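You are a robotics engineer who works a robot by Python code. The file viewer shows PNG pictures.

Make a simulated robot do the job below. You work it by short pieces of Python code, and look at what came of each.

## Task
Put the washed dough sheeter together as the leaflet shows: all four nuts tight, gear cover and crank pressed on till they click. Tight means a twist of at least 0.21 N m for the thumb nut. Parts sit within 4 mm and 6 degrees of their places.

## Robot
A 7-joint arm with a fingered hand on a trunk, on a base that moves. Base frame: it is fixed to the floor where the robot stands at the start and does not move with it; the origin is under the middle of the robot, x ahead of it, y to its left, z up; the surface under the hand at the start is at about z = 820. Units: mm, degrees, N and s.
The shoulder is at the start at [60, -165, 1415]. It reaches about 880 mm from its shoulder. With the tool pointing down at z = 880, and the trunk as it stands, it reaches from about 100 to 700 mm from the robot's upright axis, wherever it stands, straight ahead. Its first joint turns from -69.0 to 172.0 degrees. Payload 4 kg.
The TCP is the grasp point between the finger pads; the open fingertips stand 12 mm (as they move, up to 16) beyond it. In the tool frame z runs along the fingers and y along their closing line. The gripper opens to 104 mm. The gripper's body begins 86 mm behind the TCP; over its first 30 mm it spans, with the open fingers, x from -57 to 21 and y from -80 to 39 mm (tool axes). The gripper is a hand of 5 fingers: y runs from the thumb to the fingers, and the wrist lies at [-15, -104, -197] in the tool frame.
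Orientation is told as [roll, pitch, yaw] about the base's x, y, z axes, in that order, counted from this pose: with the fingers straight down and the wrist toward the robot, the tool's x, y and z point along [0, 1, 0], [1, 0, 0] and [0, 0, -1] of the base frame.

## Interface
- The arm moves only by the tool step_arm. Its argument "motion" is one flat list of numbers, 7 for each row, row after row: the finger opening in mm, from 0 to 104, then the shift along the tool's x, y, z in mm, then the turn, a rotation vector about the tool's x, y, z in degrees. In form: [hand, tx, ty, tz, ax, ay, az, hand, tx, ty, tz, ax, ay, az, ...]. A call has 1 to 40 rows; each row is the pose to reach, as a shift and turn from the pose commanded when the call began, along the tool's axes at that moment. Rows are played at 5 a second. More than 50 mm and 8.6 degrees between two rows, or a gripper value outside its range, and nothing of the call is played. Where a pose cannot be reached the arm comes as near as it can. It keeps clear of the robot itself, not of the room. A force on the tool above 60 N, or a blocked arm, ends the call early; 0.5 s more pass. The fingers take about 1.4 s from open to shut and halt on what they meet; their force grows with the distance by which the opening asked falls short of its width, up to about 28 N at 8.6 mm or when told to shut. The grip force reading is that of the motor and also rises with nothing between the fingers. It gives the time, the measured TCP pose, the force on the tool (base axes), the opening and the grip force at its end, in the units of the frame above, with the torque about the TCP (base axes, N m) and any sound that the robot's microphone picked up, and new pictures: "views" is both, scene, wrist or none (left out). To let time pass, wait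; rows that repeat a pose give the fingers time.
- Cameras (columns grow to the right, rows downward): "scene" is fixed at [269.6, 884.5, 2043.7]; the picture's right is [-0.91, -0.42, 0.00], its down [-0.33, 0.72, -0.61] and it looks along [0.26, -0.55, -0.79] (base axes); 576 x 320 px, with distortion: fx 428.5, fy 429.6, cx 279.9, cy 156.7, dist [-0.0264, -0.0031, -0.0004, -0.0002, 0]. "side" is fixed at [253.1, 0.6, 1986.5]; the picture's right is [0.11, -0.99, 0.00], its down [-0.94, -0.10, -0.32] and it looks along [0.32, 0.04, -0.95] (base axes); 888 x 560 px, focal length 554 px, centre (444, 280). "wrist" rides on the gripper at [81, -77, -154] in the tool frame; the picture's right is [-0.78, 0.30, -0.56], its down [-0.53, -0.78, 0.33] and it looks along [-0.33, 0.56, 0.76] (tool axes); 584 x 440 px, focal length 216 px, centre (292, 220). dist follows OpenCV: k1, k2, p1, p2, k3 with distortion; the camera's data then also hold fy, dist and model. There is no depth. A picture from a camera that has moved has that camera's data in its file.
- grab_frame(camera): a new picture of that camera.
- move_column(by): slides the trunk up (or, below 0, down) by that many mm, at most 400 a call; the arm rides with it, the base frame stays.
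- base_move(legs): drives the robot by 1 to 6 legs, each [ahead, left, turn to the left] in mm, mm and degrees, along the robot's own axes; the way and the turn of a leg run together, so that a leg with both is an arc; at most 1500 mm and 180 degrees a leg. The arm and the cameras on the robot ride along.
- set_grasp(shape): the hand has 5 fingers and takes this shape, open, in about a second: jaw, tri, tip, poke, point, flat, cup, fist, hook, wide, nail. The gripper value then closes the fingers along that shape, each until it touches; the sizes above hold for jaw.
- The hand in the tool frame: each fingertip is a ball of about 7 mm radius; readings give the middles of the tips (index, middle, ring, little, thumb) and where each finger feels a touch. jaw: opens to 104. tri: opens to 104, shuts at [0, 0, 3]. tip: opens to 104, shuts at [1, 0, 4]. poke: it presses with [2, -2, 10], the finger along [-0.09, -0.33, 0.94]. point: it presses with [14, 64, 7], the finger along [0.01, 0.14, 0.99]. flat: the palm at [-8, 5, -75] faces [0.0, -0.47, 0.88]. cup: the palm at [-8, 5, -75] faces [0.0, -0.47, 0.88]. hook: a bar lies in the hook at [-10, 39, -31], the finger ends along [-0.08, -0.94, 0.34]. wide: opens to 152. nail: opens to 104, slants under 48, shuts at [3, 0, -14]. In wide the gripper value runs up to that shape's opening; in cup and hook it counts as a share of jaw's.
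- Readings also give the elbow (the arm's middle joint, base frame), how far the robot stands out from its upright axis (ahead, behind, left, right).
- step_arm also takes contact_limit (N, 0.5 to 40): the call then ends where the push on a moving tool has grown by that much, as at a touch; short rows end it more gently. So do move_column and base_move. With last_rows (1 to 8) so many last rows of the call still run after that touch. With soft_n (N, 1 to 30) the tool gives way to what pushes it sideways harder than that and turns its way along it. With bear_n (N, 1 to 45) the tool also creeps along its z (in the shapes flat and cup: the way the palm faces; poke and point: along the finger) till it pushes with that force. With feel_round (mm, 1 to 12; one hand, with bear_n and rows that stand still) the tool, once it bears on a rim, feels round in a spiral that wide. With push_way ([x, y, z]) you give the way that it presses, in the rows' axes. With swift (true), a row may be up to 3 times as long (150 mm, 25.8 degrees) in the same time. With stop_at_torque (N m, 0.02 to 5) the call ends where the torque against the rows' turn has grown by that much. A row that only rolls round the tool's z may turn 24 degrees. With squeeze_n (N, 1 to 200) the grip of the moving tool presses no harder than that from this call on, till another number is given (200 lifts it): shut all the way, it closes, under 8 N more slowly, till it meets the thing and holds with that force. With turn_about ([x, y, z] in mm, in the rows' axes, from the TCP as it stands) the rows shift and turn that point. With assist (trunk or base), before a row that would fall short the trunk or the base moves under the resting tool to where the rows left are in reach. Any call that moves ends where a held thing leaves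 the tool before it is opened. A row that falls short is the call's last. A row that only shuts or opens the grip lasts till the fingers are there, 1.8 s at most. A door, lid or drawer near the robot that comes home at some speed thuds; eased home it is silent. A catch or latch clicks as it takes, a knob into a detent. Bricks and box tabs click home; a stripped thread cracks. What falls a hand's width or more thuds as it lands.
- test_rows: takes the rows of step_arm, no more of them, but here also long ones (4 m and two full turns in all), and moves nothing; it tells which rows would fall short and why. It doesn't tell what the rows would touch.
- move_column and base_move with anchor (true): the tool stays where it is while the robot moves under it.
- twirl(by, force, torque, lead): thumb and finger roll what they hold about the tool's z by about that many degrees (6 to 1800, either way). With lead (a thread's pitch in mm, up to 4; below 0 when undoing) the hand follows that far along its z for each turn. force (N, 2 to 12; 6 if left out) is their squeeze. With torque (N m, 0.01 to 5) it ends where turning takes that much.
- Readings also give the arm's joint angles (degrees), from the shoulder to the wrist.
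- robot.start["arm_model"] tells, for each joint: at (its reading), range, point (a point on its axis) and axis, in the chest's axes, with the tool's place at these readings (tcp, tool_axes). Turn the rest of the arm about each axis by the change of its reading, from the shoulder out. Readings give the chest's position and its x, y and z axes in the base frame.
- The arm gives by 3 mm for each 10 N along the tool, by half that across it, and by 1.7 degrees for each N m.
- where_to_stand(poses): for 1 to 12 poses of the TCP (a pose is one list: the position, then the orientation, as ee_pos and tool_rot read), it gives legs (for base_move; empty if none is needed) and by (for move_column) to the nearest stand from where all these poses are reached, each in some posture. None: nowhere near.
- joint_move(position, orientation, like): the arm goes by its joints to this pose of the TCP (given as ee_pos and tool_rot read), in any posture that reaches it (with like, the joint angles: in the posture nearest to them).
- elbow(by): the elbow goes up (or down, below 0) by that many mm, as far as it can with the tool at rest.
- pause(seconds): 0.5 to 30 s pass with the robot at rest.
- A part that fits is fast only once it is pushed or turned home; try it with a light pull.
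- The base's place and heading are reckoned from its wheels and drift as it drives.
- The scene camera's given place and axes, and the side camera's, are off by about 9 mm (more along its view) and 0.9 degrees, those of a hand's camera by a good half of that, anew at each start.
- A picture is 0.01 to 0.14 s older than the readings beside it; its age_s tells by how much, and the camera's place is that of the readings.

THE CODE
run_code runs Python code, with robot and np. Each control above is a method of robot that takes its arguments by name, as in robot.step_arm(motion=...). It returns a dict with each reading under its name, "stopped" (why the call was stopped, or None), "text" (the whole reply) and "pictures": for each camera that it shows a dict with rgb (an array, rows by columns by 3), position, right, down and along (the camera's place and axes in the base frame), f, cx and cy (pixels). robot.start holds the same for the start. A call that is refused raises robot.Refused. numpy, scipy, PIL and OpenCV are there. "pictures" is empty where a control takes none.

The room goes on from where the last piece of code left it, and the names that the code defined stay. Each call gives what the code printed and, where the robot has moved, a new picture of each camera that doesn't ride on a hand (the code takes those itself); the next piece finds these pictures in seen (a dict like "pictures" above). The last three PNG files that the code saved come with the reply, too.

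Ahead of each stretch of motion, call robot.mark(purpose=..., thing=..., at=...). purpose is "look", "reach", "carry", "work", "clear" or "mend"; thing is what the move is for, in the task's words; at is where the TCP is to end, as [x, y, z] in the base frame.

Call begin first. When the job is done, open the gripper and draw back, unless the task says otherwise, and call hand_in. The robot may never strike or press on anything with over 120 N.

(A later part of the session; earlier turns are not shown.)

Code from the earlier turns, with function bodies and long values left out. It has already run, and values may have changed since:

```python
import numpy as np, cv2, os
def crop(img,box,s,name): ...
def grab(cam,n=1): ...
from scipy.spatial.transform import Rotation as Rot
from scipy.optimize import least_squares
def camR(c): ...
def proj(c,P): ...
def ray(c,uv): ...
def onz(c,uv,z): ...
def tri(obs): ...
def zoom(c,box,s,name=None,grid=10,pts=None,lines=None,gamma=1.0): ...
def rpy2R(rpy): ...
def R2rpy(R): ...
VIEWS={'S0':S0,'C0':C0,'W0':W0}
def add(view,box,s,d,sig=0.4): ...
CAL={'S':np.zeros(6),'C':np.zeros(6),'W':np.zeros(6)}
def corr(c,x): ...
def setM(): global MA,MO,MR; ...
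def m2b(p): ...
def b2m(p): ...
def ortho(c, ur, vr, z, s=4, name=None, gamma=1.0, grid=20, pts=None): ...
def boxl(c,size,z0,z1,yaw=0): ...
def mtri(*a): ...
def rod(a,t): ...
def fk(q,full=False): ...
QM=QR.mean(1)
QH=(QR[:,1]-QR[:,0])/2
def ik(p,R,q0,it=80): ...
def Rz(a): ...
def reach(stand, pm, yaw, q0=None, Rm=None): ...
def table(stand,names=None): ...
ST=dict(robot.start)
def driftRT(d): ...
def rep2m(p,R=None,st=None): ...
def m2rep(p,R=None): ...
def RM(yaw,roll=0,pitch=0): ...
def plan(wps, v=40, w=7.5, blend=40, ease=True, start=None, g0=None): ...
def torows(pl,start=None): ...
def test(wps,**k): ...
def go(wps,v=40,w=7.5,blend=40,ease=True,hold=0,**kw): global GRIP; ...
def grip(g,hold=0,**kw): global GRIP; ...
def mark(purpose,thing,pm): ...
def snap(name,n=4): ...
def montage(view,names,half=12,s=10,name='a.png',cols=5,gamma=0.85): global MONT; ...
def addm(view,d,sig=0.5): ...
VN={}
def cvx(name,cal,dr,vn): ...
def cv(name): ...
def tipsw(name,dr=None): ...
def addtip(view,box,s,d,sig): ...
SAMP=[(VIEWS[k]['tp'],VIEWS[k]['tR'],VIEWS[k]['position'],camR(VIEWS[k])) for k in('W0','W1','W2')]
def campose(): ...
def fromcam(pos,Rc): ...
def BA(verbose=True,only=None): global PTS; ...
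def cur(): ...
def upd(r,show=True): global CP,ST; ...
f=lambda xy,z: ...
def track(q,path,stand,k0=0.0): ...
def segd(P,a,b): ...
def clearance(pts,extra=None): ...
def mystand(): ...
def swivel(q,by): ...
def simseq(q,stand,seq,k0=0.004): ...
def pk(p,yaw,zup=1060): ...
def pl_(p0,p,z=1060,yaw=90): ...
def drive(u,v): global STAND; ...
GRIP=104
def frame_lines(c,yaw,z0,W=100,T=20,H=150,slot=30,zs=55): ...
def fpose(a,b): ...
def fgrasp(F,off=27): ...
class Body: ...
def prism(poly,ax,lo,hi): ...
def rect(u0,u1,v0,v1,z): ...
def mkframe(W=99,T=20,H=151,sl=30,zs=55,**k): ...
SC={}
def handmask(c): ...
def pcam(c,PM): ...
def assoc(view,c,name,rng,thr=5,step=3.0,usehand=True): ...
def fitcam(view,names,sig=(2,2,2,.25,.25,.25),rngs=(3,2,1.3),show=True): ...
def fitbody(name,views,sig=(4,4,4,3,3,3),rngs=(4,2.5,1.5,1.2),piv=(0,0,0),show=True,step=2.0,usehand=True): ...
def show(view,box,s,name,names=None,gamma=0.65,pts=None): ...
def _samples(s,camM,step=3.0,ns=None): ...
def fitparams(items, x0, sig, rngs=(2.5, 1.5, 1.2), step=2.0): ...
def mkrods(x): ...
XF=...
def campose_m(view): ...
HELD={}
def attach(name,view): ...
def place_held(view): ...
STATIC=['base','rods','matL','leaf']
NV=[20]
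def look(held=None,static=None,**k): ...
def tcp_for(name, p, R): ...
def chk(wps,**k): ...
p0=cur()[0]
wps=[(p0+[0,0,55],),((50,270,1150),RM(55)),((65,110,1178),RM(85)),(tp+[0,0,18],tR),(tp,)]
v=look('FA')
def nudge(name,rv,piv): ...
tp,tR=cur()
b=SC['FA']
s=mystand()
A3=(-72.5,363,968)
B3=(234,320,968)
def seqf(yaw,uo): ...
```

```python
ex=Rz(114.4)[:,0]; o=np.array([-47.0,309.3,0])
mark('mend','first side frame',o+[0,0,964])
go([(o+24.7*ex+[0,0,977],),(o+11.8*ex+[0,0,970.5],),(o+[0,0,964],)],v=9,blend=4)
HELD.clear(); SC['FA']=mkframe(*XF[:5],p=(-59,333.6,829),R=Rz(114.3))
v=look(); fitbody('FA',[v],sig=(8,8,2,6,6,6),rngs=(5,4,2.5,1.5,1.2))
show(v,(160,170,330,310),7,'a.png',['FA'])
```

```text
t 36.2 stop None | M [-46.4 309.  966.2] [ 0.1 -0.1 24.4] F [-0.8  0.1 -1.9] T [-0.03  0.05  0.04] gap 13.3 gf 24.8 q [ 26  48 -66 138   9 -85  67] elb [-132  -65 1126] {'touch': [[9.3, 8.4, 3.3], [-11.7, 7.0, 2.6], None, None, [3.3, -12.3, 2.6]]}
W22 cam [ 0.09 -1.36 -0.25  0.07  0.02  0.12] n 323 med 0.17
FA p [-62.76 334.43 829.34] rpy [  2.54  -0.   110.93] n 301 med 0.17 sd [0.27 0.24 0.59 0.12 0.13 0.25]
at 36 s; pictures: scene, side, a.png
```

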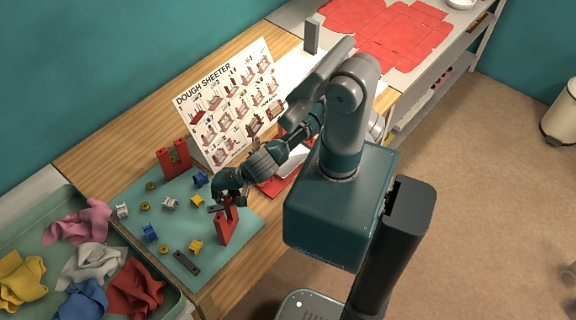

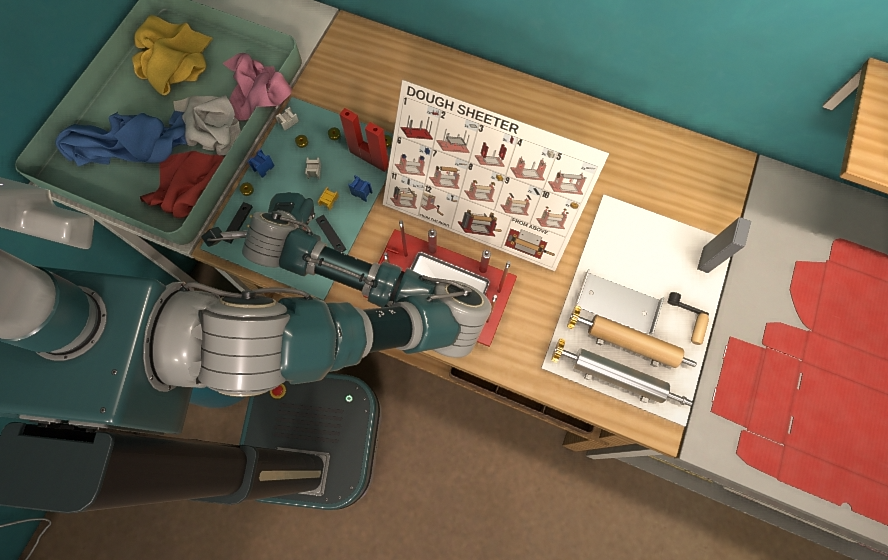

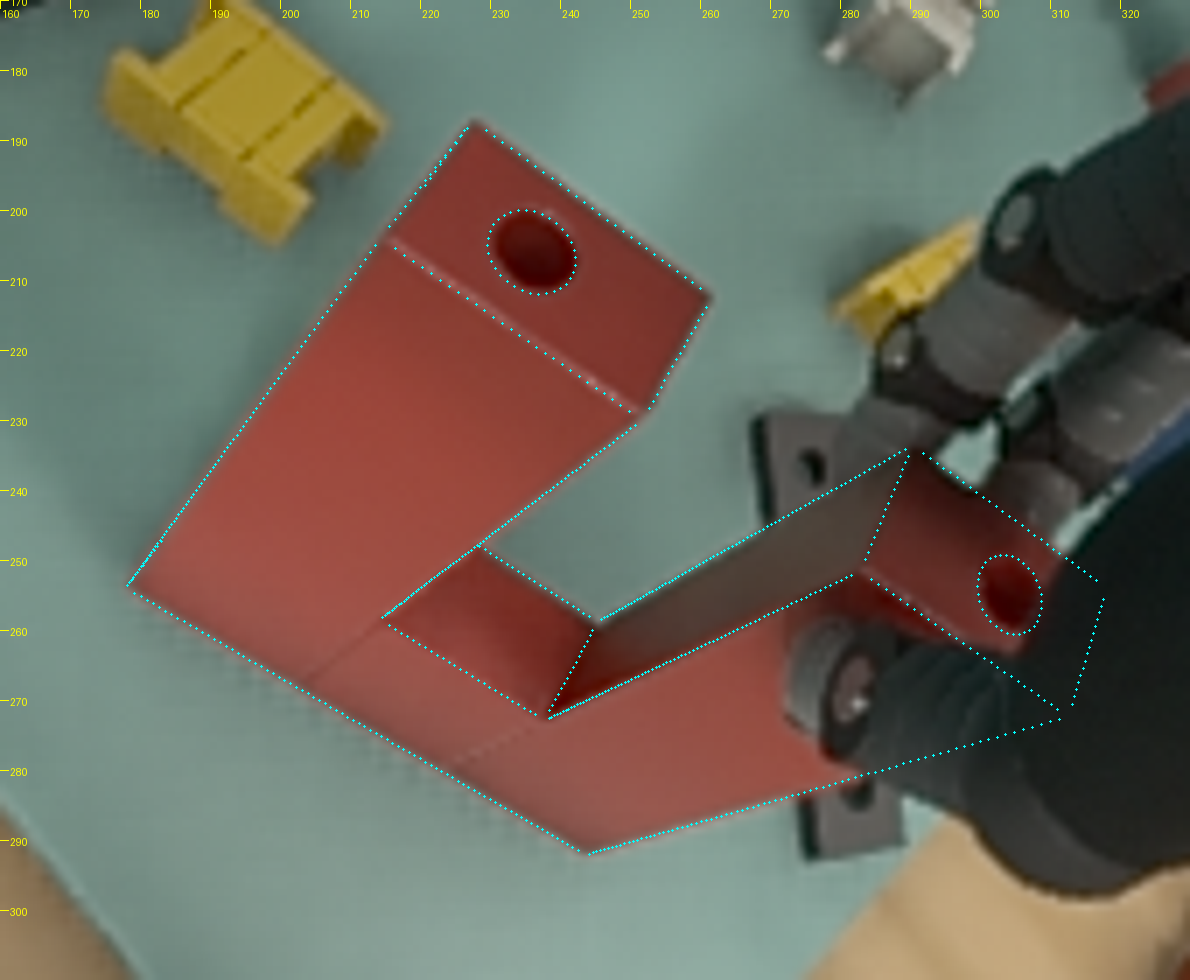

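```python
tp,tR=cur(); ey=Rz(21)[:,0]
go([(tp-5.5*ey+[0,0,-1.0],)],v=3,ease=False)
go([(cur()[0],None,20),(cur()[0],None,50)],ease=False,hold=1,v=1e-3) if False else grip(50)
b=SC['FA']; b.R=Rz(111); b.p[2]=829
v=look(); fitbody('FA',[v],sig=(8,8,2,6,6,6),rngs=(5,4,2.5,1.5,1.2))
show(v,(160,170,330,310),7,'a.png',['FA']); print(ST['fingertips'])
```

```text
t 37.1 stop None | M [-51.7 306.4 964.9] [ 0.  -0.3 24.2] F [ 1.3 -0.6 -0.7] T [ 0.03 -0.06 -0.06] gap 12.0 gf 24.8 q [ 26  48 -66 138   8 -85  68] elb [-140  -66 1126] {'touch': [[9.7, 8.2, 3.4], [-6.2, 6.8, 3.6], None, None, [3.1, -12.0, 3.6]]}
t 39.9 stop None | M [-51.7 306.1 965.2] [ 0.1 -0.3 24.2] F [ 0.2 -0.5 -0.8] T [0.02 0.03 0.  ] gap 50.0 gf 0.1 q [ 26  48 -66 138   8 -85  68] elb [-140  -66 1126] {'mean force': [0.14, -0.22, -0.59]}
W23 cam [-0.16 -2.18 -0.66  0.03 -0.06  0.01] n 300 med 0.16
FA p [-63.22 332.78 829.04] rpy [-1.0000e-02  1.1000e-01  1.1374e+02] n 368 med 0.19 sd [0.25 0.2  0.52 0.1  0.13 0.2 ]
[[9.2, 32.1, 3.1], [-7.9, 31.2, 4.6], [-24.9, -7.1, -55.0], [-37.5, -8.4, -61.4], [-0.5, -33.0, 2.5]]
at 40 s; pictures: scene, side, a.png
```

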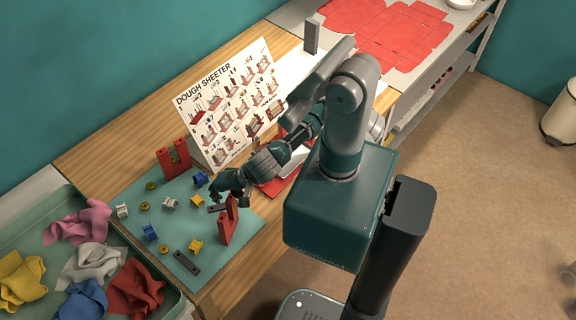

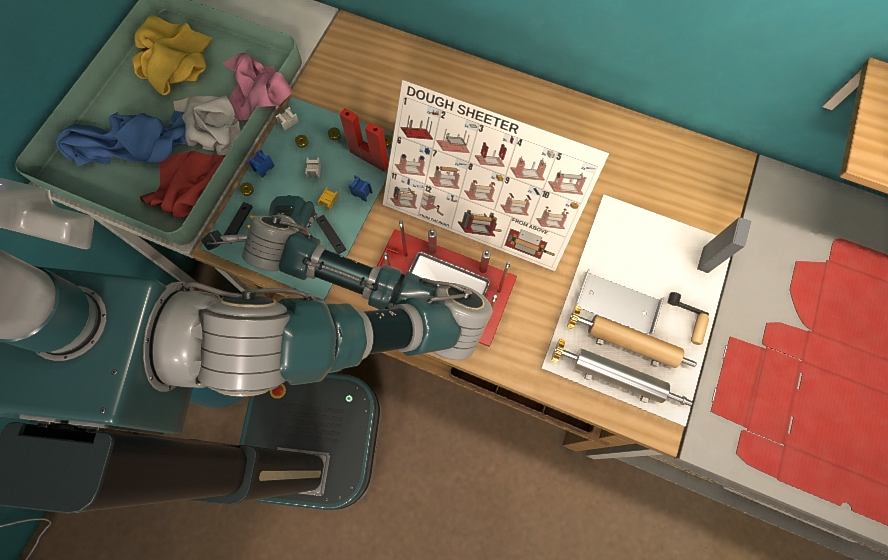

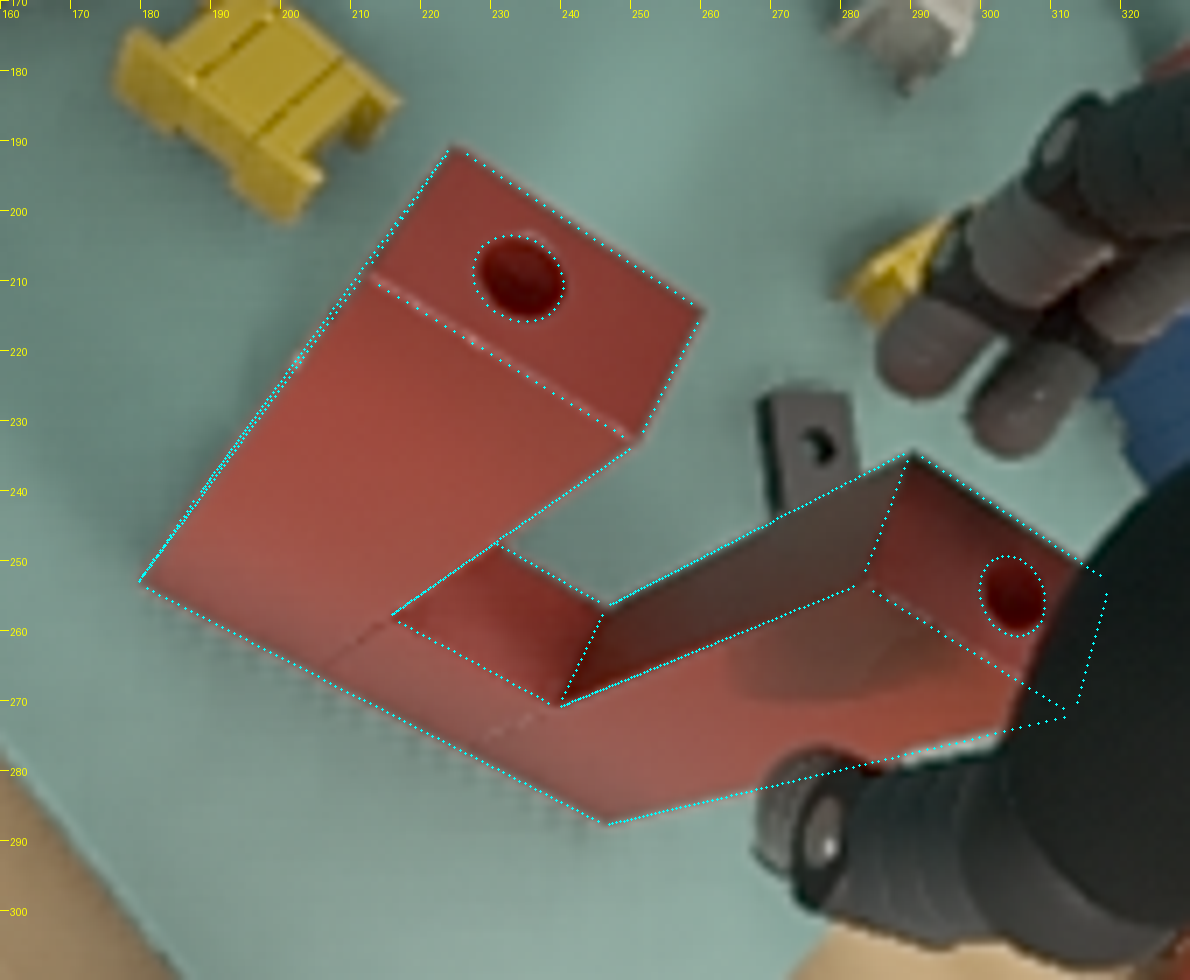

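```python
_cur_raw=cur
BIAS=np.zeros(3); EST=None
def cur():
    if EST is not None and EST[0]==ST['time_s']: return EST[1].copy(),EST[2].copy()
    p,R=_cur_raw(); return p+BIAS,R
def vistcp(view):
    Rct=Rot.from_matrix([s[3]@s[1] for s in SAMP]).mean().as_matrix()
    c=dict(position=np.array([81,-77,-154.]),right=Rct[0],down=Rct[1],along=Rct[2]); c=corr(c,CAL['W'])
    p,Rc=campose_m(view); R=Rc@camR(c); return p-R@c['position'],R
def look(held=None,static=None,**k):
    global EST,BIAS
    NV[0]+=1; v='W%d'%NV[0]; snap(v); VN[v]=np.r_[camR(VIEWS[v])@MR@BIAS,0,0,0]; place_held(v); fitcam(v,static or STATIC); place_held(v)
    p,R=vistcp(v); d=p-_cur_raw()[0]; BIAS=0.4*BIAS+0.6*d; EST=(ST['time_s'],p,R); print('  vis TCP',np.round(p,1),np.round(R2rpy(R),2),'vis-read',np.round(d,1))
    if held: fitbody(held,[v],**k); attach(held,v)
    return v
def go(wps,v=40,w=7.5,blend=40,ease=True,hold=0,trust=0.5,**kw):
    global GRIP,EST
    pl=plan(wps,v,w,blend,ease); pl+=[pl[-1]]*hold
    assert len(pl)<=40,len(pl)
    r=robot.step_arm(motion=torows(pl),**kw); GRIP=pl[-1][2]; upd(r)
    if r['stopped'] is None and not any(k in kw for k in('soft_n','bear_n')):
        p,R=cur()
        if np.linalg.norm(p-pl[-1][0])<3.5: EST=(ST['time_s'],p*(1-trust)+pl[-1][0]*trust,R)
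    return r
def grip(g,hold=0,**kw):
    global GRIP,EST
    p0,R0_=cur(); r=robot.step_arm(motion=[g,0,0,0,0,0,0]*(1+hold),**kw); GRIP=g; upd(r); p,R=cur()
    if np.linalg.norm(p-p0)<3: EST=(ST['time_s'],(p+p0)/2,R)
    return r
def leg_grasp(name,z=967.8):
    b=SC[name]; yaw=np.degrees(np.arctan2(b.R[1,0],b.R[0,0])); R=RM(yaw); p=b.p+b.R@[32.7,0,0]-R@[0.6,-1.5,0]; p[2]=z; return p,R
p,R=vistcp(v); EST=(ST['time_s'],p,R); BIAS=(p-_cur_raw()[0])*0.6; print(p,BIAS)
g,Rg=leg_grasp('FA'); mark('mend','first side frame',g)
p0=cur()[0]
wps=[(p0+[0,0,42],),(g+[0,0,40],Rg,44),(g+[0,0,26],)]
chk(wps,blend=15)
go(wps,blend=15)
v=look(static=STATIC); fitbody('FA',[v],sig=(2,2,1,1,1,1),rngs=(3,2,1.2))
show(v,(0,0,584,440),2.4,'a.png'); print(ST['fingertips'],leg_grasp('FA')[0])
```

```text
[-51.01707662 307.64673977 965.57469916] [0.38577665 0.91504695 0.25281174]
rows 15 err 0 clear 91 lim 1 [ 51  48 -74 122  81 -59 -33] | every row is in reach
t 43.4 stop None | M [-77.9 364.2 990.3] [ 1.000e-01 -1.000e-01  1.141e+02] F [-1.1  0.4  0.4] T [0.   0.   0.03] gap 44.9 gf 0.0 q [ 51  48 -75 122  80 -58 -33] elb [ -59  -45 1195] {}
W24 cam [ 1.3   0.29  1.71  0.08 -0.23 -0.05] n 68 med 0.13
  vis TCP [-76.6 364.5 989. ] [-1.4000e-01 -1.1000e-01  1.1395e+02] vis-read [ 1.7  1.3 -1.1]
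FA p [-63.16 332.69 828.05] rpy [-1.0000e-02  2.1000e-01  1.1362e+02] n 378 med 0.27 sd [0.21 0.26 0.59 0.13 0.12 0.21]
[[9.7, 29.3, 4.0], [-9.4, 29.9, 4.3], [-24.9, -7.1, -55.0], [-35.8, -7.8, -62.2], [-0.3, -30.0, 3.3]] [-76.31209576 364.26535386 967.8       ]
at 43 s; pictures: scene, side, a.png
```

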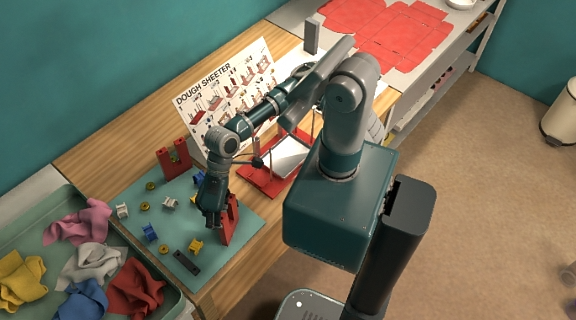

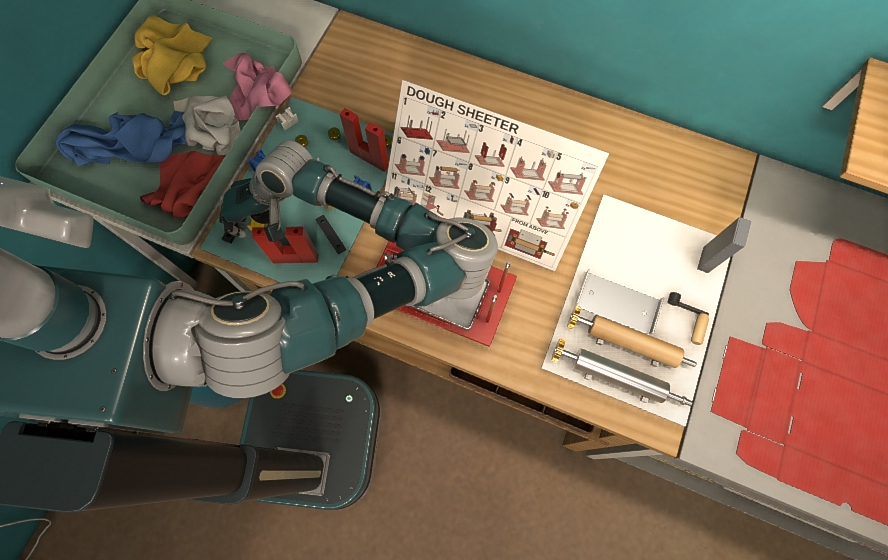

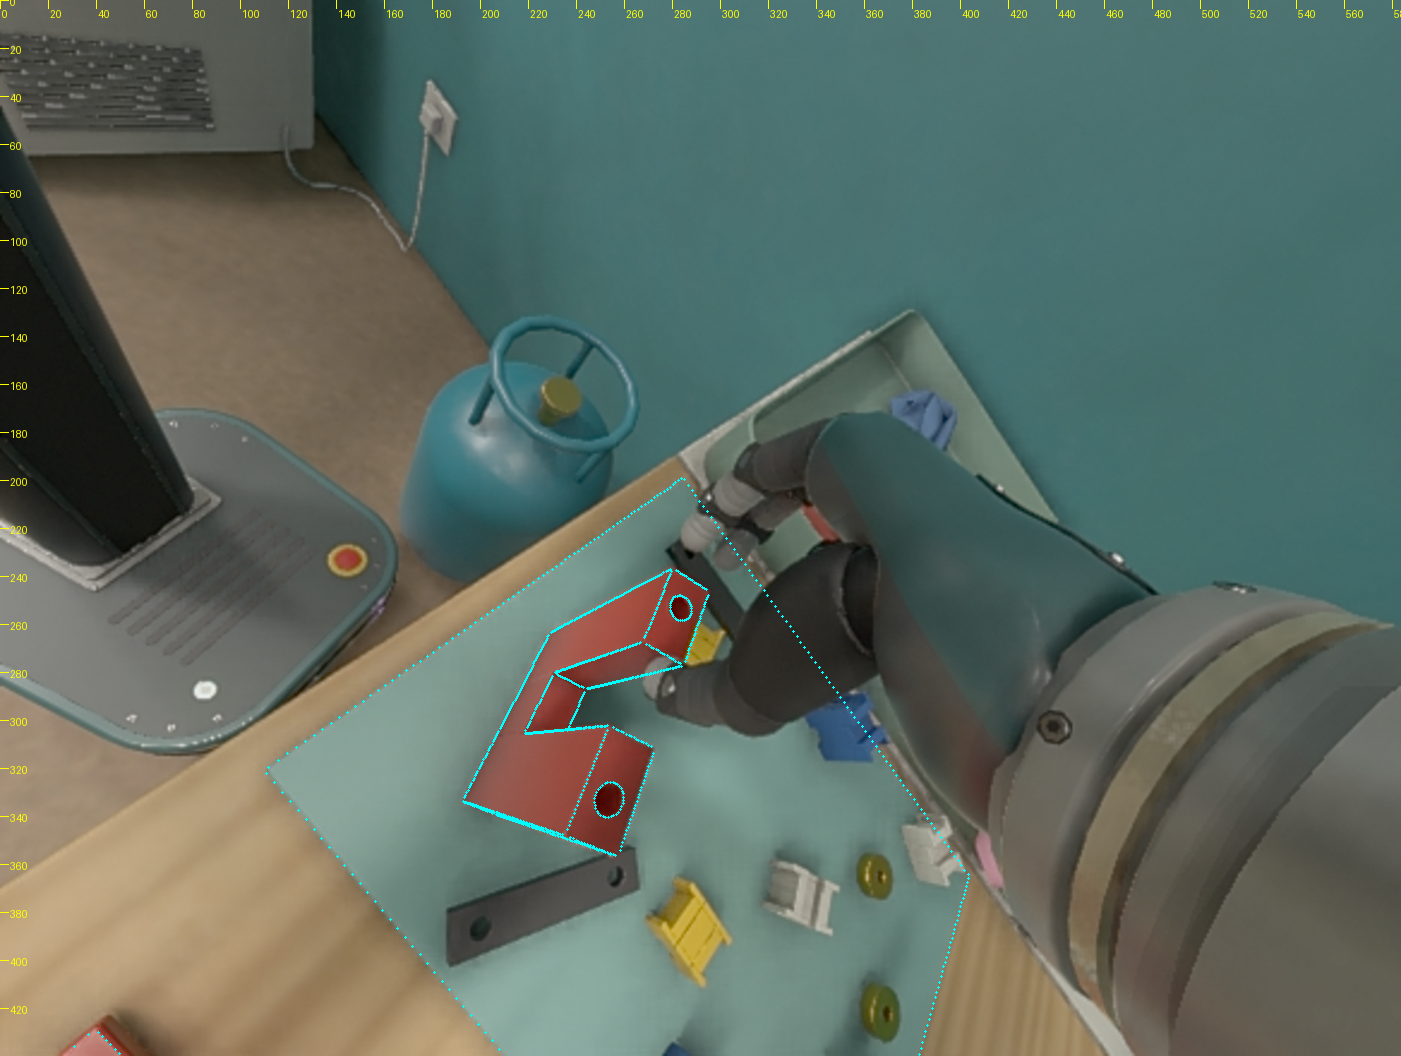

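```python
g,Rg=leg_grasp('FA',967.0)
go([(g,Rg)],v=12)
grip(0,squeeze_n=200); print(ST['fingertips'])
v=look(); attach('FA',v)
mark('carry','first side frame',(32,-110,975))
go([(cur()[0]+[0,0,28],)],v=12)
print(ST['fingertips'])
v=look('FA',sig=(6,6,6,5,5,5),rngs=(6,4,2.5,1.5,1.2),piv=(32,0,137))
show(v,(160,190,340,370),6,'a.png',['FA'])
```

```text
t 44.8 stop None | M [-75.5 365.6 968.3] [  0.4   0.5 113.9] F [-0.2 -0.2 -0.3] T [ 0.02 -0.01  0.03] gap 44.8 gf 0.1 q [ 50  47 -76 120  78 -58 -34] elb [ -62  -40 1187] {}
t 46.3 stop None | M [-75.5 365.7 968.4] [  0.4   0.4 113.9] F [-0.  -0.2 -0.2] T [ 0.07  0.01 -0.04] gap 25.1 gf 28.4 q [ 49  47 -76 120  78 -58 -34] elb [ -62  -40 1187] {'mean force': [0.07, -0.23, 0.03], 'touch': [[10.2, 15.3, 2.6], [-5.6, 14.7, 6.5], None, None, [1.0, -19.0, 3.5]]}
[[9.7, 19.2, 3.6], [-10.2, 18.1, 2.7], [-24.6, -7.0, -60.9], [-35.9, -7.2, -65.7], [0.5, -23.8, 3.0]]
W25 cam [ 0.5   0.31  0.74  0.13 -0.05 -0.13] n 62 med 0.15
  vis TCP [-75.5 364.9 967.7] [  0.33   0.42 113.77] vis-read [ 1.1  0.3 -1.2]
t 47.7 stop None | M [-75.7 363.2 996.3] [  0.5   0.2 114. ] F [ 0.5  0.9 -5.2] T [ 0.11  0.08 -0.02] gap 13.4 gf 27.8 q [ 52  48 -75 122  81 -59 -32] elb [ -57  -45 1195] {'touch': [[10.9, 18.8, 5.5], [-5.3, 3.3, 3.3], None, None, [1.0, -13.7, 3.2]]}
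[[11.3, 21.3, 5.1], [-10.0, 4.5, 1.0], [-24.6, -3.8, -66.1], [-36.3, -6.2, -70.4], [-0.5, -18.9, 2.7]]
W26 cam [ 1.17  1.47  1.84  0.06 -0.17 -0.09] n 69 med 0.12
  vis TCP [-74.5 363.8 995.8] [3.9000e-01 9.0000e-02 1.1379e+02] vis-read [ 2.3  1.2 -1.5]
FA p [-58.93 344.98 857.31] rpy [ -3.59  -2.52 123.14] n 216 med 0.37 sd [0.31 0.6  1.13 0.31 0.2  0.45]
at 48 s; pictures: scene, side, a.png
```

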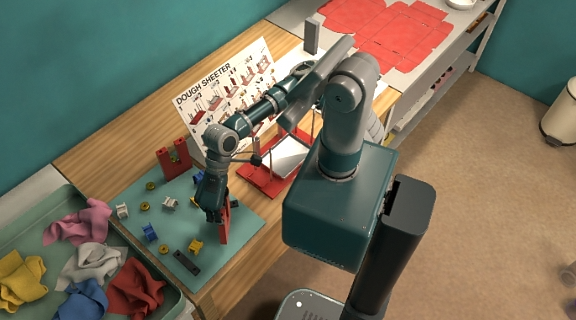

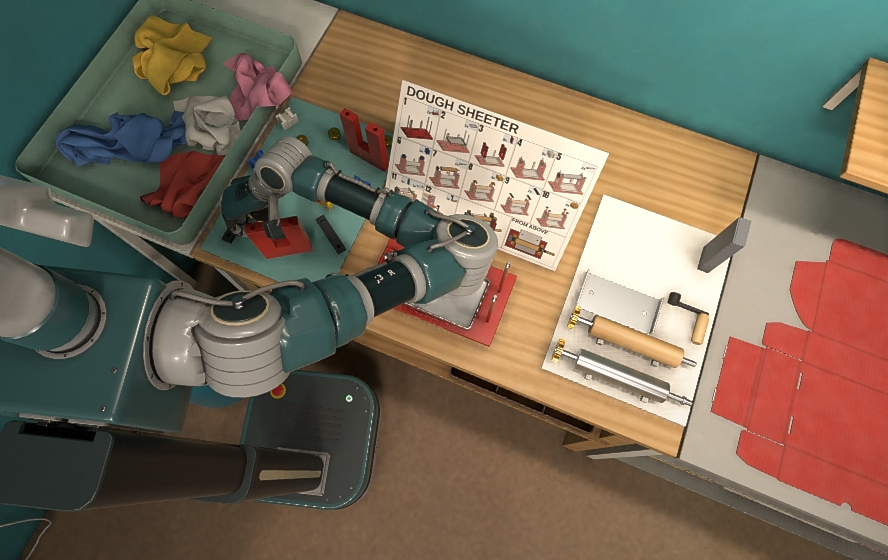

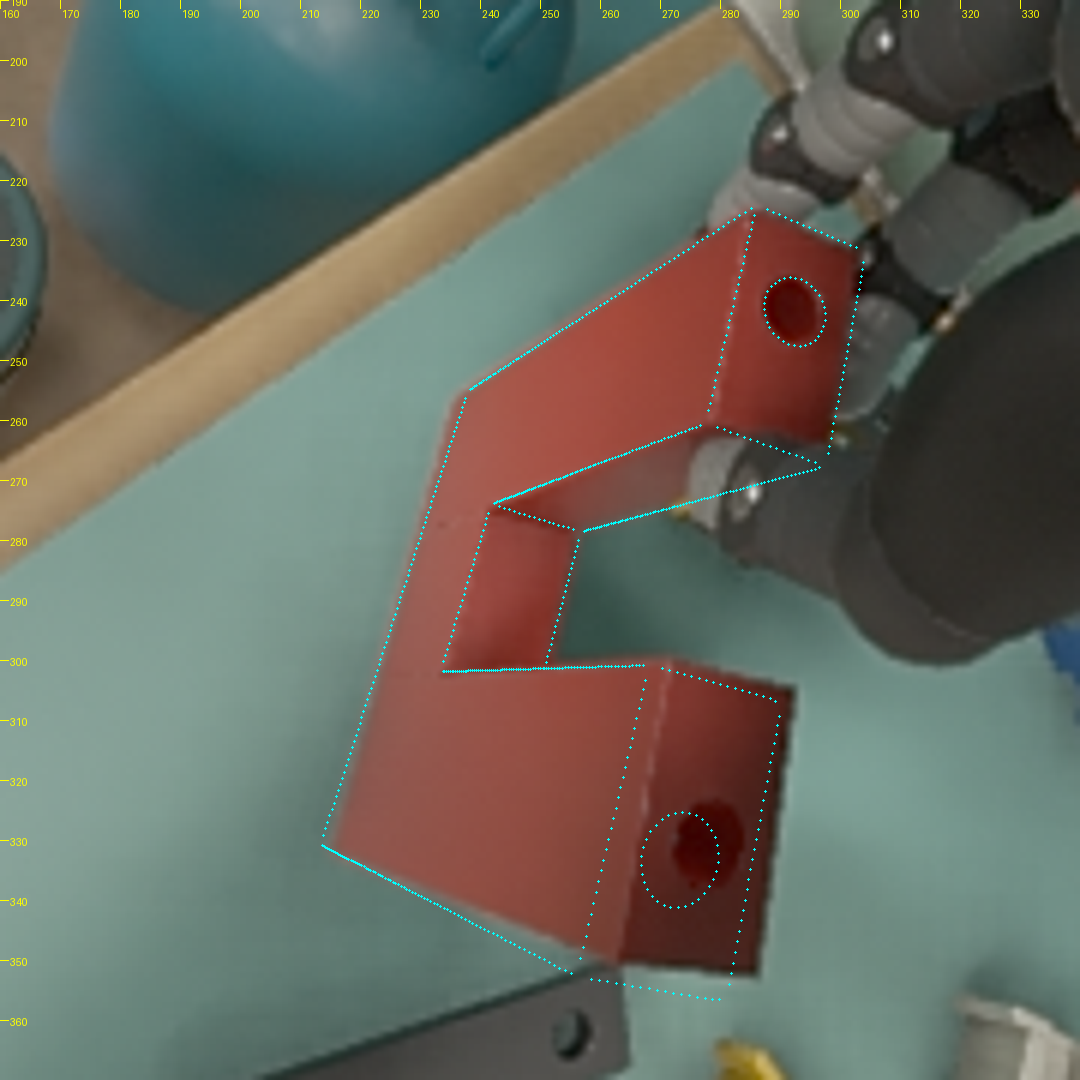

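```python
nudge('FA',(0,0,3),(32,0,137))
fitbody('FA',[v],sig=(8,8,8,6,6,6),rngs=(6,4,2.5,1.5,1.2),piv=(32,0,137)); attach('FA',v)
show(v,(160,190,340,370),6,'a.png',['FA'])
def tipsin(name):
    tp,tR=cur(); b=SC[name]; f=lambda t:np.round(b.R.T@(tp+tR@np.array(t)-b.p),1).tolist()
    print('tips in',name,[f(t) for t in ST['fingertips']],'touch',[f(t) if t else None for t in ST.get('touch',[])])
tipsin('FA')
```

```text
FA p [-57.89 345.16 853.54] rpy [ -2.55  -1.35 125.48] n 307 med 0.14 sd [0.21 0.22 0.54 0.13 0.12 0.22]
tips in FA [[51.2, 3.5, 136.3], [30.5, -14.2, 140.0], [21.0, -30.2, 206.6], [16.4, -41.4, 210.4], [9.5, -0.1, 139.5]] touch [[48.6, 3.6, 135.9], [30.2, -9.2, 137.9], None, None, [14.9, 0.3, 138.9]]
at 48 s; pictures: a.png
```

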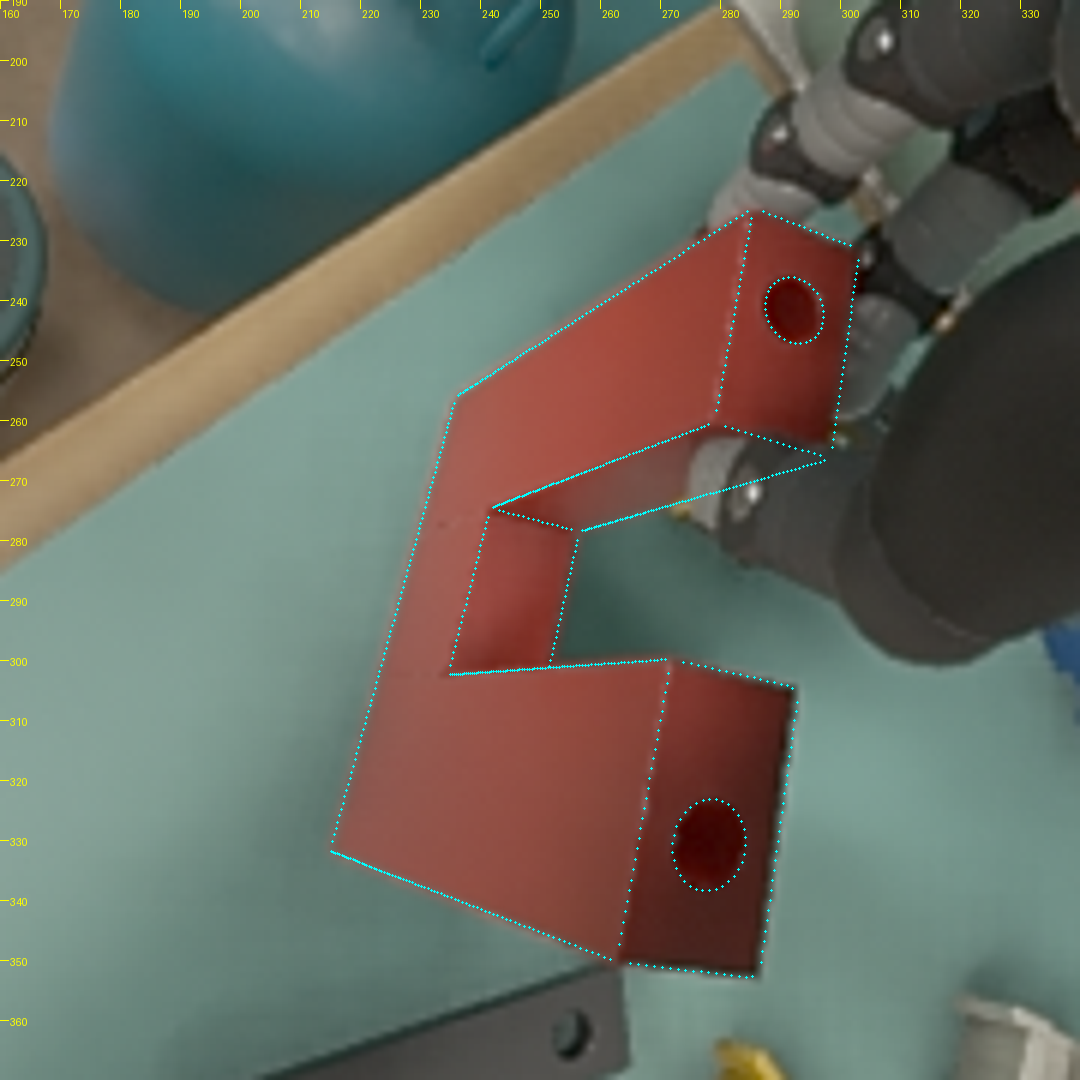

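```python
p1,R1=SC['FA'].p.copy(),SC['FA'].R.copy()
upd(robot.pause(seconds=1.5))
v=look('FA',sig=(6,6,6,5,5,5),rngs=(3,2,1.2),piv=(32,0,137)); tipsin('FA')
tp,tR=tcp_for('FA',(0,-110,1021),Rz(0)); print(tp,R2rpy(tR))
p0=cur()[0]
wpsA=[(p0+[0,0,40],),((50,270,1160),RM(57)),((70,100,1182),RM(15)),(tp+[0,0,18],tR),(tp,)]
chk(wpsA,v=30,w=6)
```

```text
t 49.2 stop None | M [-74.6 363.7 995.8] [  0.4   0.2 114. ] F [ 0.8 -0.1 -4.8] T [0.09 0.07 0.01] gap 16.4 gf 27.7 q [ 52  48 -75 122  81 -59 -32] elb [ -57  -45 1195] {'mean force': [0.26, 0.05, -5.65], 'touch': [[2.8, 20.9, 5.0], [-2.8, 18.2, -8.9], None, None, [4.7, -14.1, 2.2]]}
W27 cam [ 0.79  1.04  2.04  0.08 -0.17 -0.01] n 70 med 0.11
  vis TCP [-74.6 364.  995.4] [  0.25   0.15 113.84] vis-read [ 1.9  1.3 -1.7]
FA p [-57.95 348.61 852.22] rpy [ -2.72  -2.23 123.85] n 95 med 0.3 sd [0.55 0.49 1.24 0.42 0.47 0.6 ]
tips in FA [[52.0, -3.2, 136.7], [25.8, -11.5, 144.7], [21.8, -28.6, 206.0], [18.0, -39.8, 211.2], [9.9, 6.2, 140.2]] touch [[48.4, -2.1, 136.4], [45.4, -7.9, 150.1], None, None, [14.4, 5.7, 141.0]]
[  27.58983392 -111.50883266 1163.2596377 ] [ 2.54393485  2.80801713 -9.90089253]
rows 28 err 0 clear 136 lim 10 [ 64 124 -72 123  83 -48  35] | every row is in reach
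at 49 s; pictures: scene, side
```

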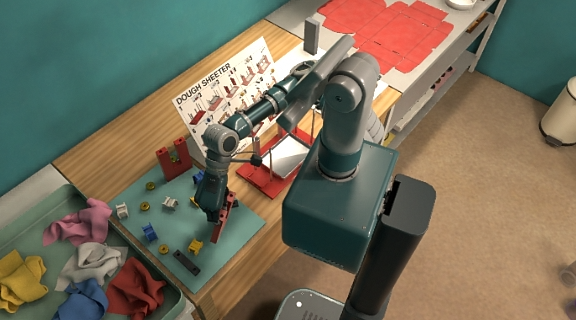

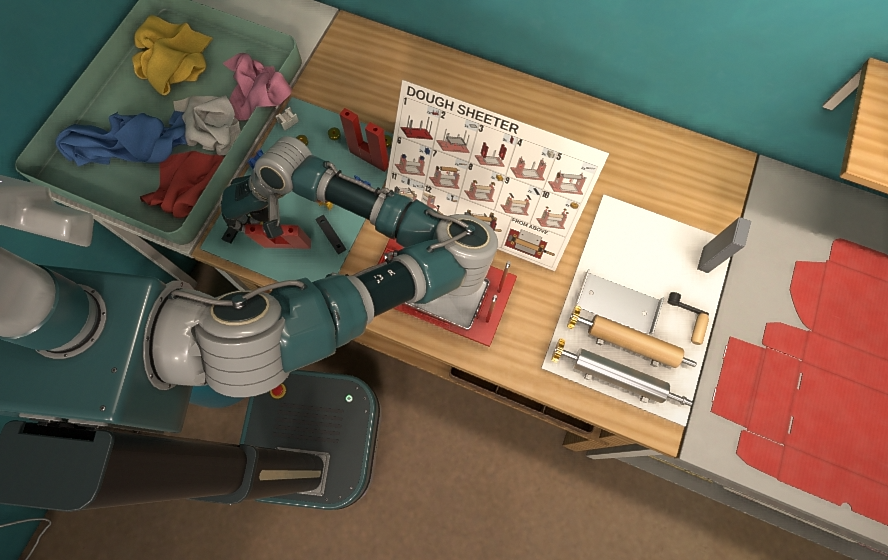

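```python
show(v,(140,170,360,390),5,'a.png',['FA']); print(ST['fingertips'])
snap('S27');snap('C27')
zoom(cv('S27'),(200,160,340,290),7,'b.png'); zoom(cv('C27'),(180,170,260,260),10,'c.png')
```

```text
[[2.3, 24.6, 4.5], [-10.0, -0.2, -2.9], [-24.8, -4.2, -64.8], [-36.3, -6.2, -70.4], [4.4, -18.6, 3.2]]
at 49 s; pictures: a.png, b.png, c.png
```

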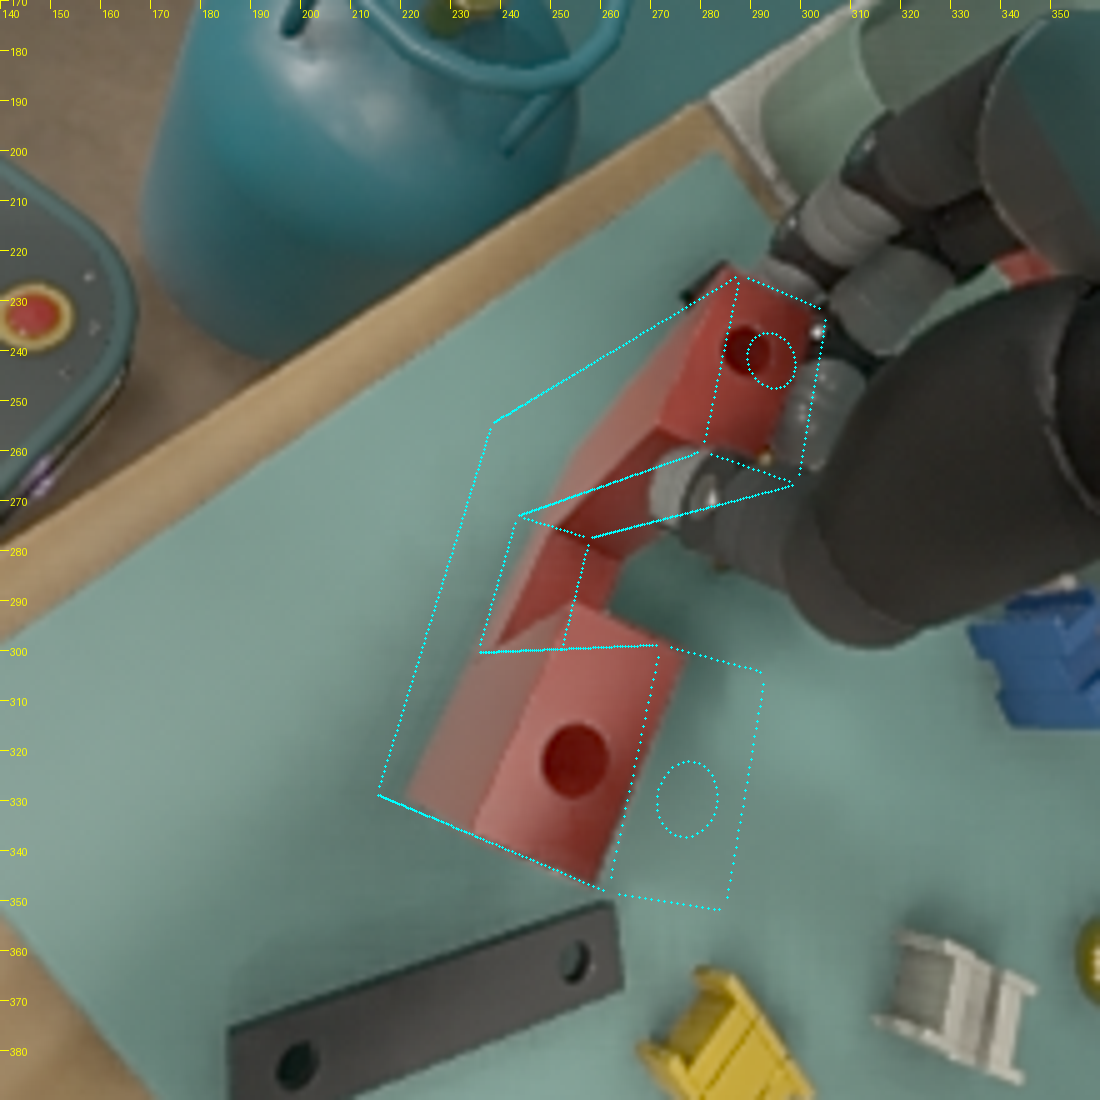

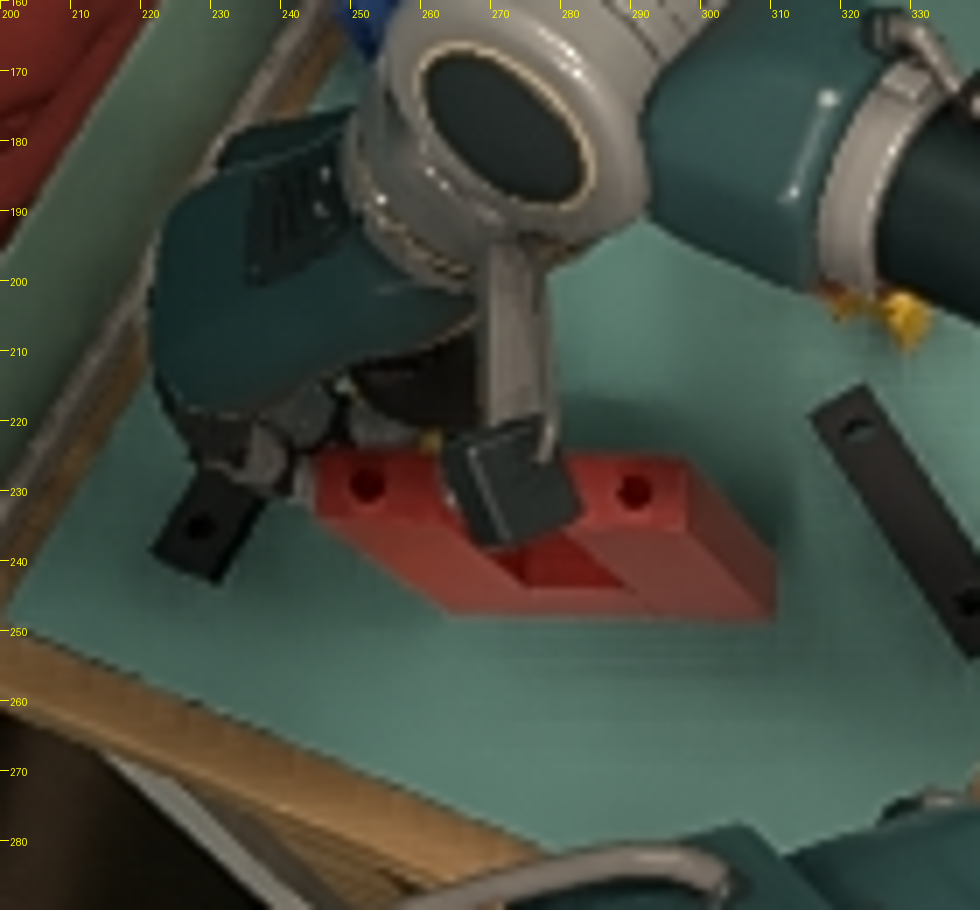

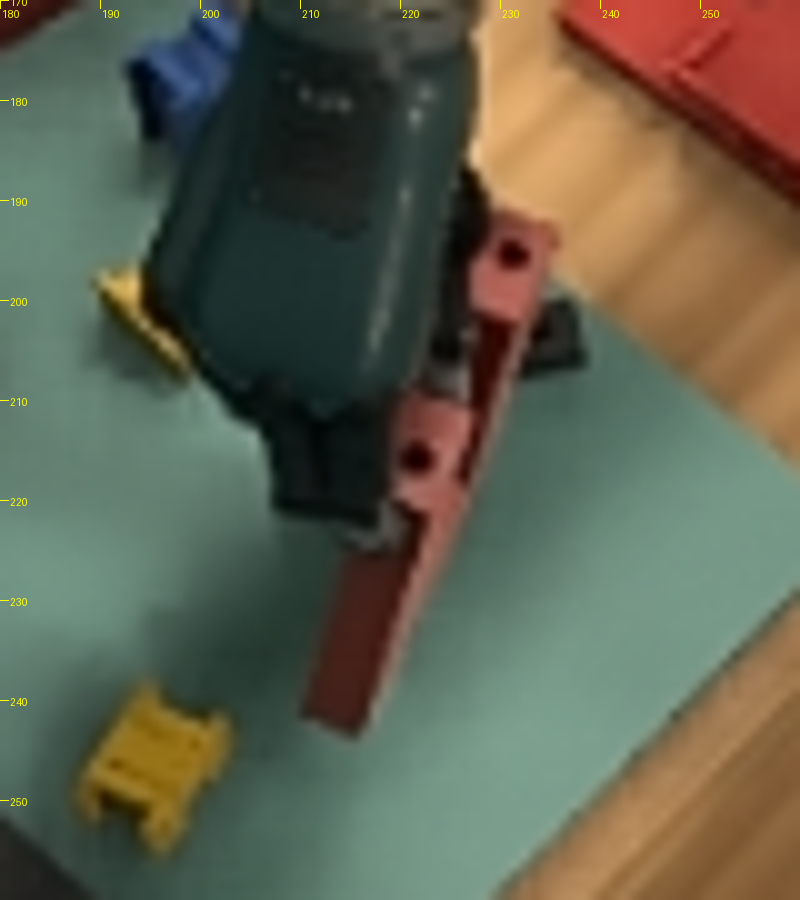

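```python
def pnp(name,corrs):
    b=SC[name]; p0,R0_=b.p.copy(),b.R.copy(); cams={v:cv(v) for v,_,_ in corrs}
    def f(x):
        R=Rot.from_rotvec(x[3:]/100).as_matrix()@R0_; return np.concatenate([pcam(cams[v],R@np.array(P,float)+p0+x[:3])[0]-uv for v,P,uv in corrs]+[x*0.005])
    s=least_squares(f,np.zeros(6)); b.p=p0+s.x[:3]; b.R=Rot.from_rotvec(s.x[3:]/100).as_matrix()@R0_; print('pnp',np.round(b.p,1),np.round(Rot.from_matrix(b.R).as_euler('xyz',degrees=True),1),np.round(np.abs(s.fun[:-6]).max(),2))
Z=lambda box,s,x,y:np.array([box[0]+x/s,box[1]+y/s])
pnp('FA',[(v,(-36,0,149),Z((140,170),5,575,760)),(v,(36,0,149),Z((140,170),5,748,349)),('S27',(36,0,149),Z((200,160),7,367,485)),('S27',(-36,0,149),Z((200,160),7,634,491)),('S27',(-49.5,9.7,0),Z((200,160),7,775,622)),('S27',(49.5,9.7,0),Z((200,160),7,450,615)),('C27',(36,0,149),Z((180,170),10,417,458)),('C27',(49.5,9.7,0),Z((180,170),10,357,741))])
fitbody('FA',[v,'S27','C27'],sig=(8,8,8,6,6,6),rngs=(2.5,1.5,1.2),piv=(32,0,137)); attach('FA',v); tipsin('FA')
show(v,(140,170,360,390),5,'a.png',['FA'])
tp,tR=tcp_for('FA',(-62,338,829),Rz(110)); print(tp,R2rpy(tR))
```

```text
pnp [-44.4 356.  854.2] [-12.7  -3.7 112.6] 1.18
FA p [-43.62 355.88 854.01] rpy [-12.84  -3.63 112.56] n 1021 med 0.33 sd [0.2  0.18 0.51 0.15 0.11 0.16]
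tips in FA [[52.5, -2.1, 136.7], [28.5, -16.6, 142.5], [28.9, -45.2, 199.6], [27.5, -57.7, 202.5], [9.4, -1.9, 141.0]] touch [[48.7, -1.6, 136.5], [47.1, -10.3, 148.9], None, None, [14.0, -1.7, 141.8]]
[-65.80914573 366.71258736 970.99702832] [ 13.19326617   3.39374475 112.08970681]
at 49 s; pictures: a.png
```

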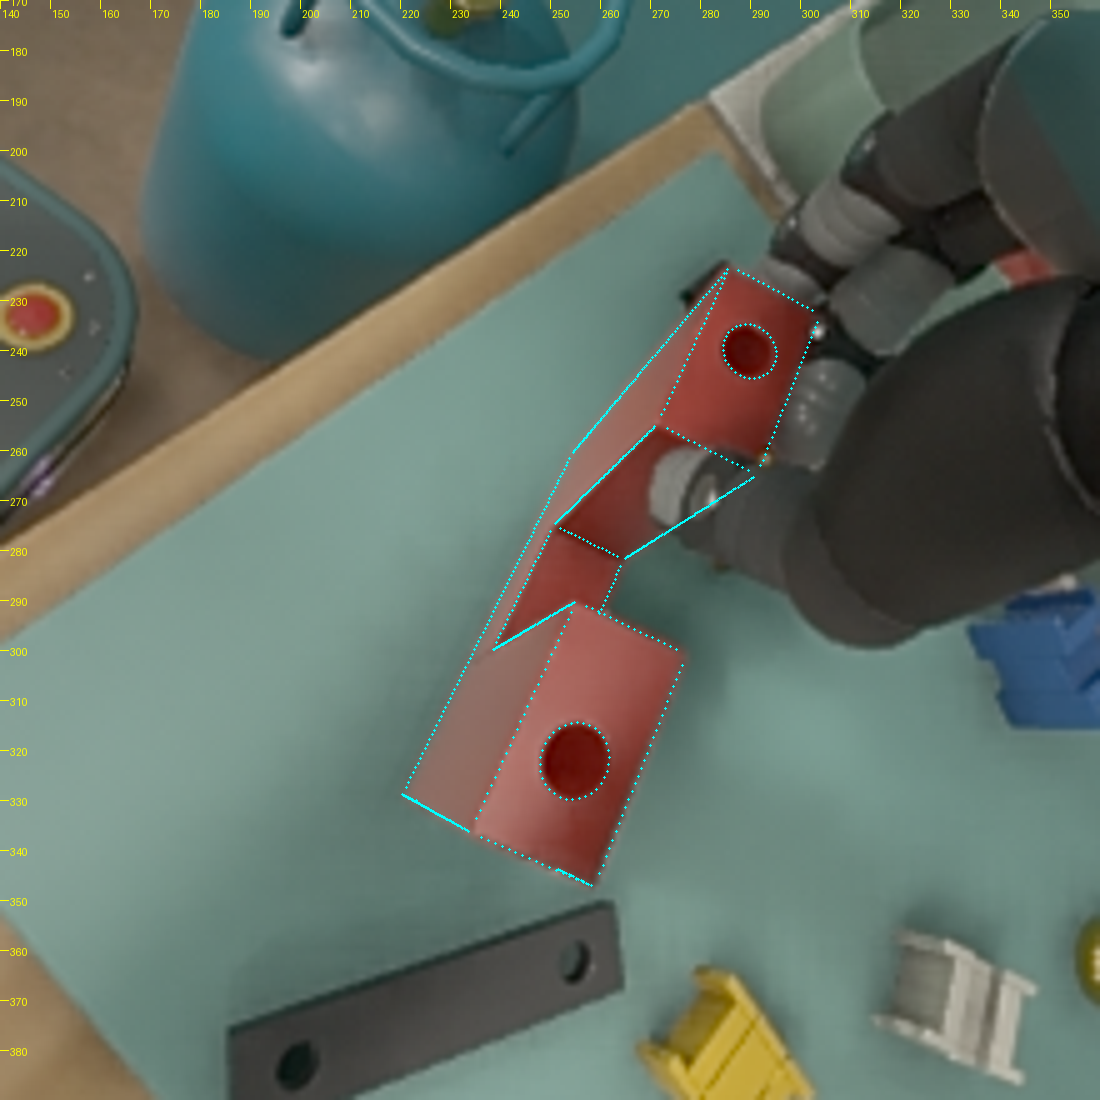

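```python
b=SC['FA']; pin=np.array([31.4,-1.6,139]); tp,tR=cur(); w0=b.p+b.R@pin
sh=np.array([-12,-18,-20.3]); bot=b.p+sh; bot[2]=829; w1=bot+Rz(112.6)@pin
fin=tp+(w1-w0)+[0,0,-1.0]; print(fin)
mark('mend','first side frame',fin)
go([(tp+sh,),(fin,)],v=11,blend=3)
HELD.clear(); b.p=bot; b.R=Rz(112.6)
v=look(); fitbody('FA',[v],sig=(8,8,2,6,6,6),rngs=(6,4,2.5,1.5,1.2)); tipsin('FA')
show(v,(140,170,360,390),5,'a.png',['FA'])
```

```text
[-61.3563842  365.86237494 970.74839376]
t 51.3 stop None | M [-64.  364.3 971.3] [1.000e-01 4.000e-01 1.138e+02] F [-1.1 -0.2 -1.4] T [-0.07 -0.   -0.05] gap 15.7 gf 28.0 q [ 50  47 -75 118  80 -58 -36] elb [ -62  -39 1187] {'touch': [[8.1, 21.6, 4.6], [-5.4, 0.2, -2.0], None, None, [-2.2, -12.8, 1.5]]}
W28 cam [ 0.4   1.55  1.71  0.05 -0.08 -0.05] n 67 med 0.11
  vis TCP [-64.2 364.  971.3] [3.0000e-02 3.5000e-01 1.1373e+02] vis-read [ 1.7  1.  -1.6]
FA p [-56.54 336.06 828.47] rpy [ 3.0800e+00 -6.0000e-02  1.2992e+02] n 307 med 0.14 sd [0.23 0.26 0.49 0.13 0.14 0.26]
tips in FA [[51.7, -2.4, 138.3], [26.6, -14.5, 146.4], [16.0, -23.7, 209.2], [10.9, -33.9, 215.3], [9.3, -2.8, 140.7]] touch [[49.5, -2.9, 138.4], [25.2, -9.5, 145.5], None, None, [13.6, -3.0, 141.7]]
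at 51 s; pictures: scene, side, a.png
```

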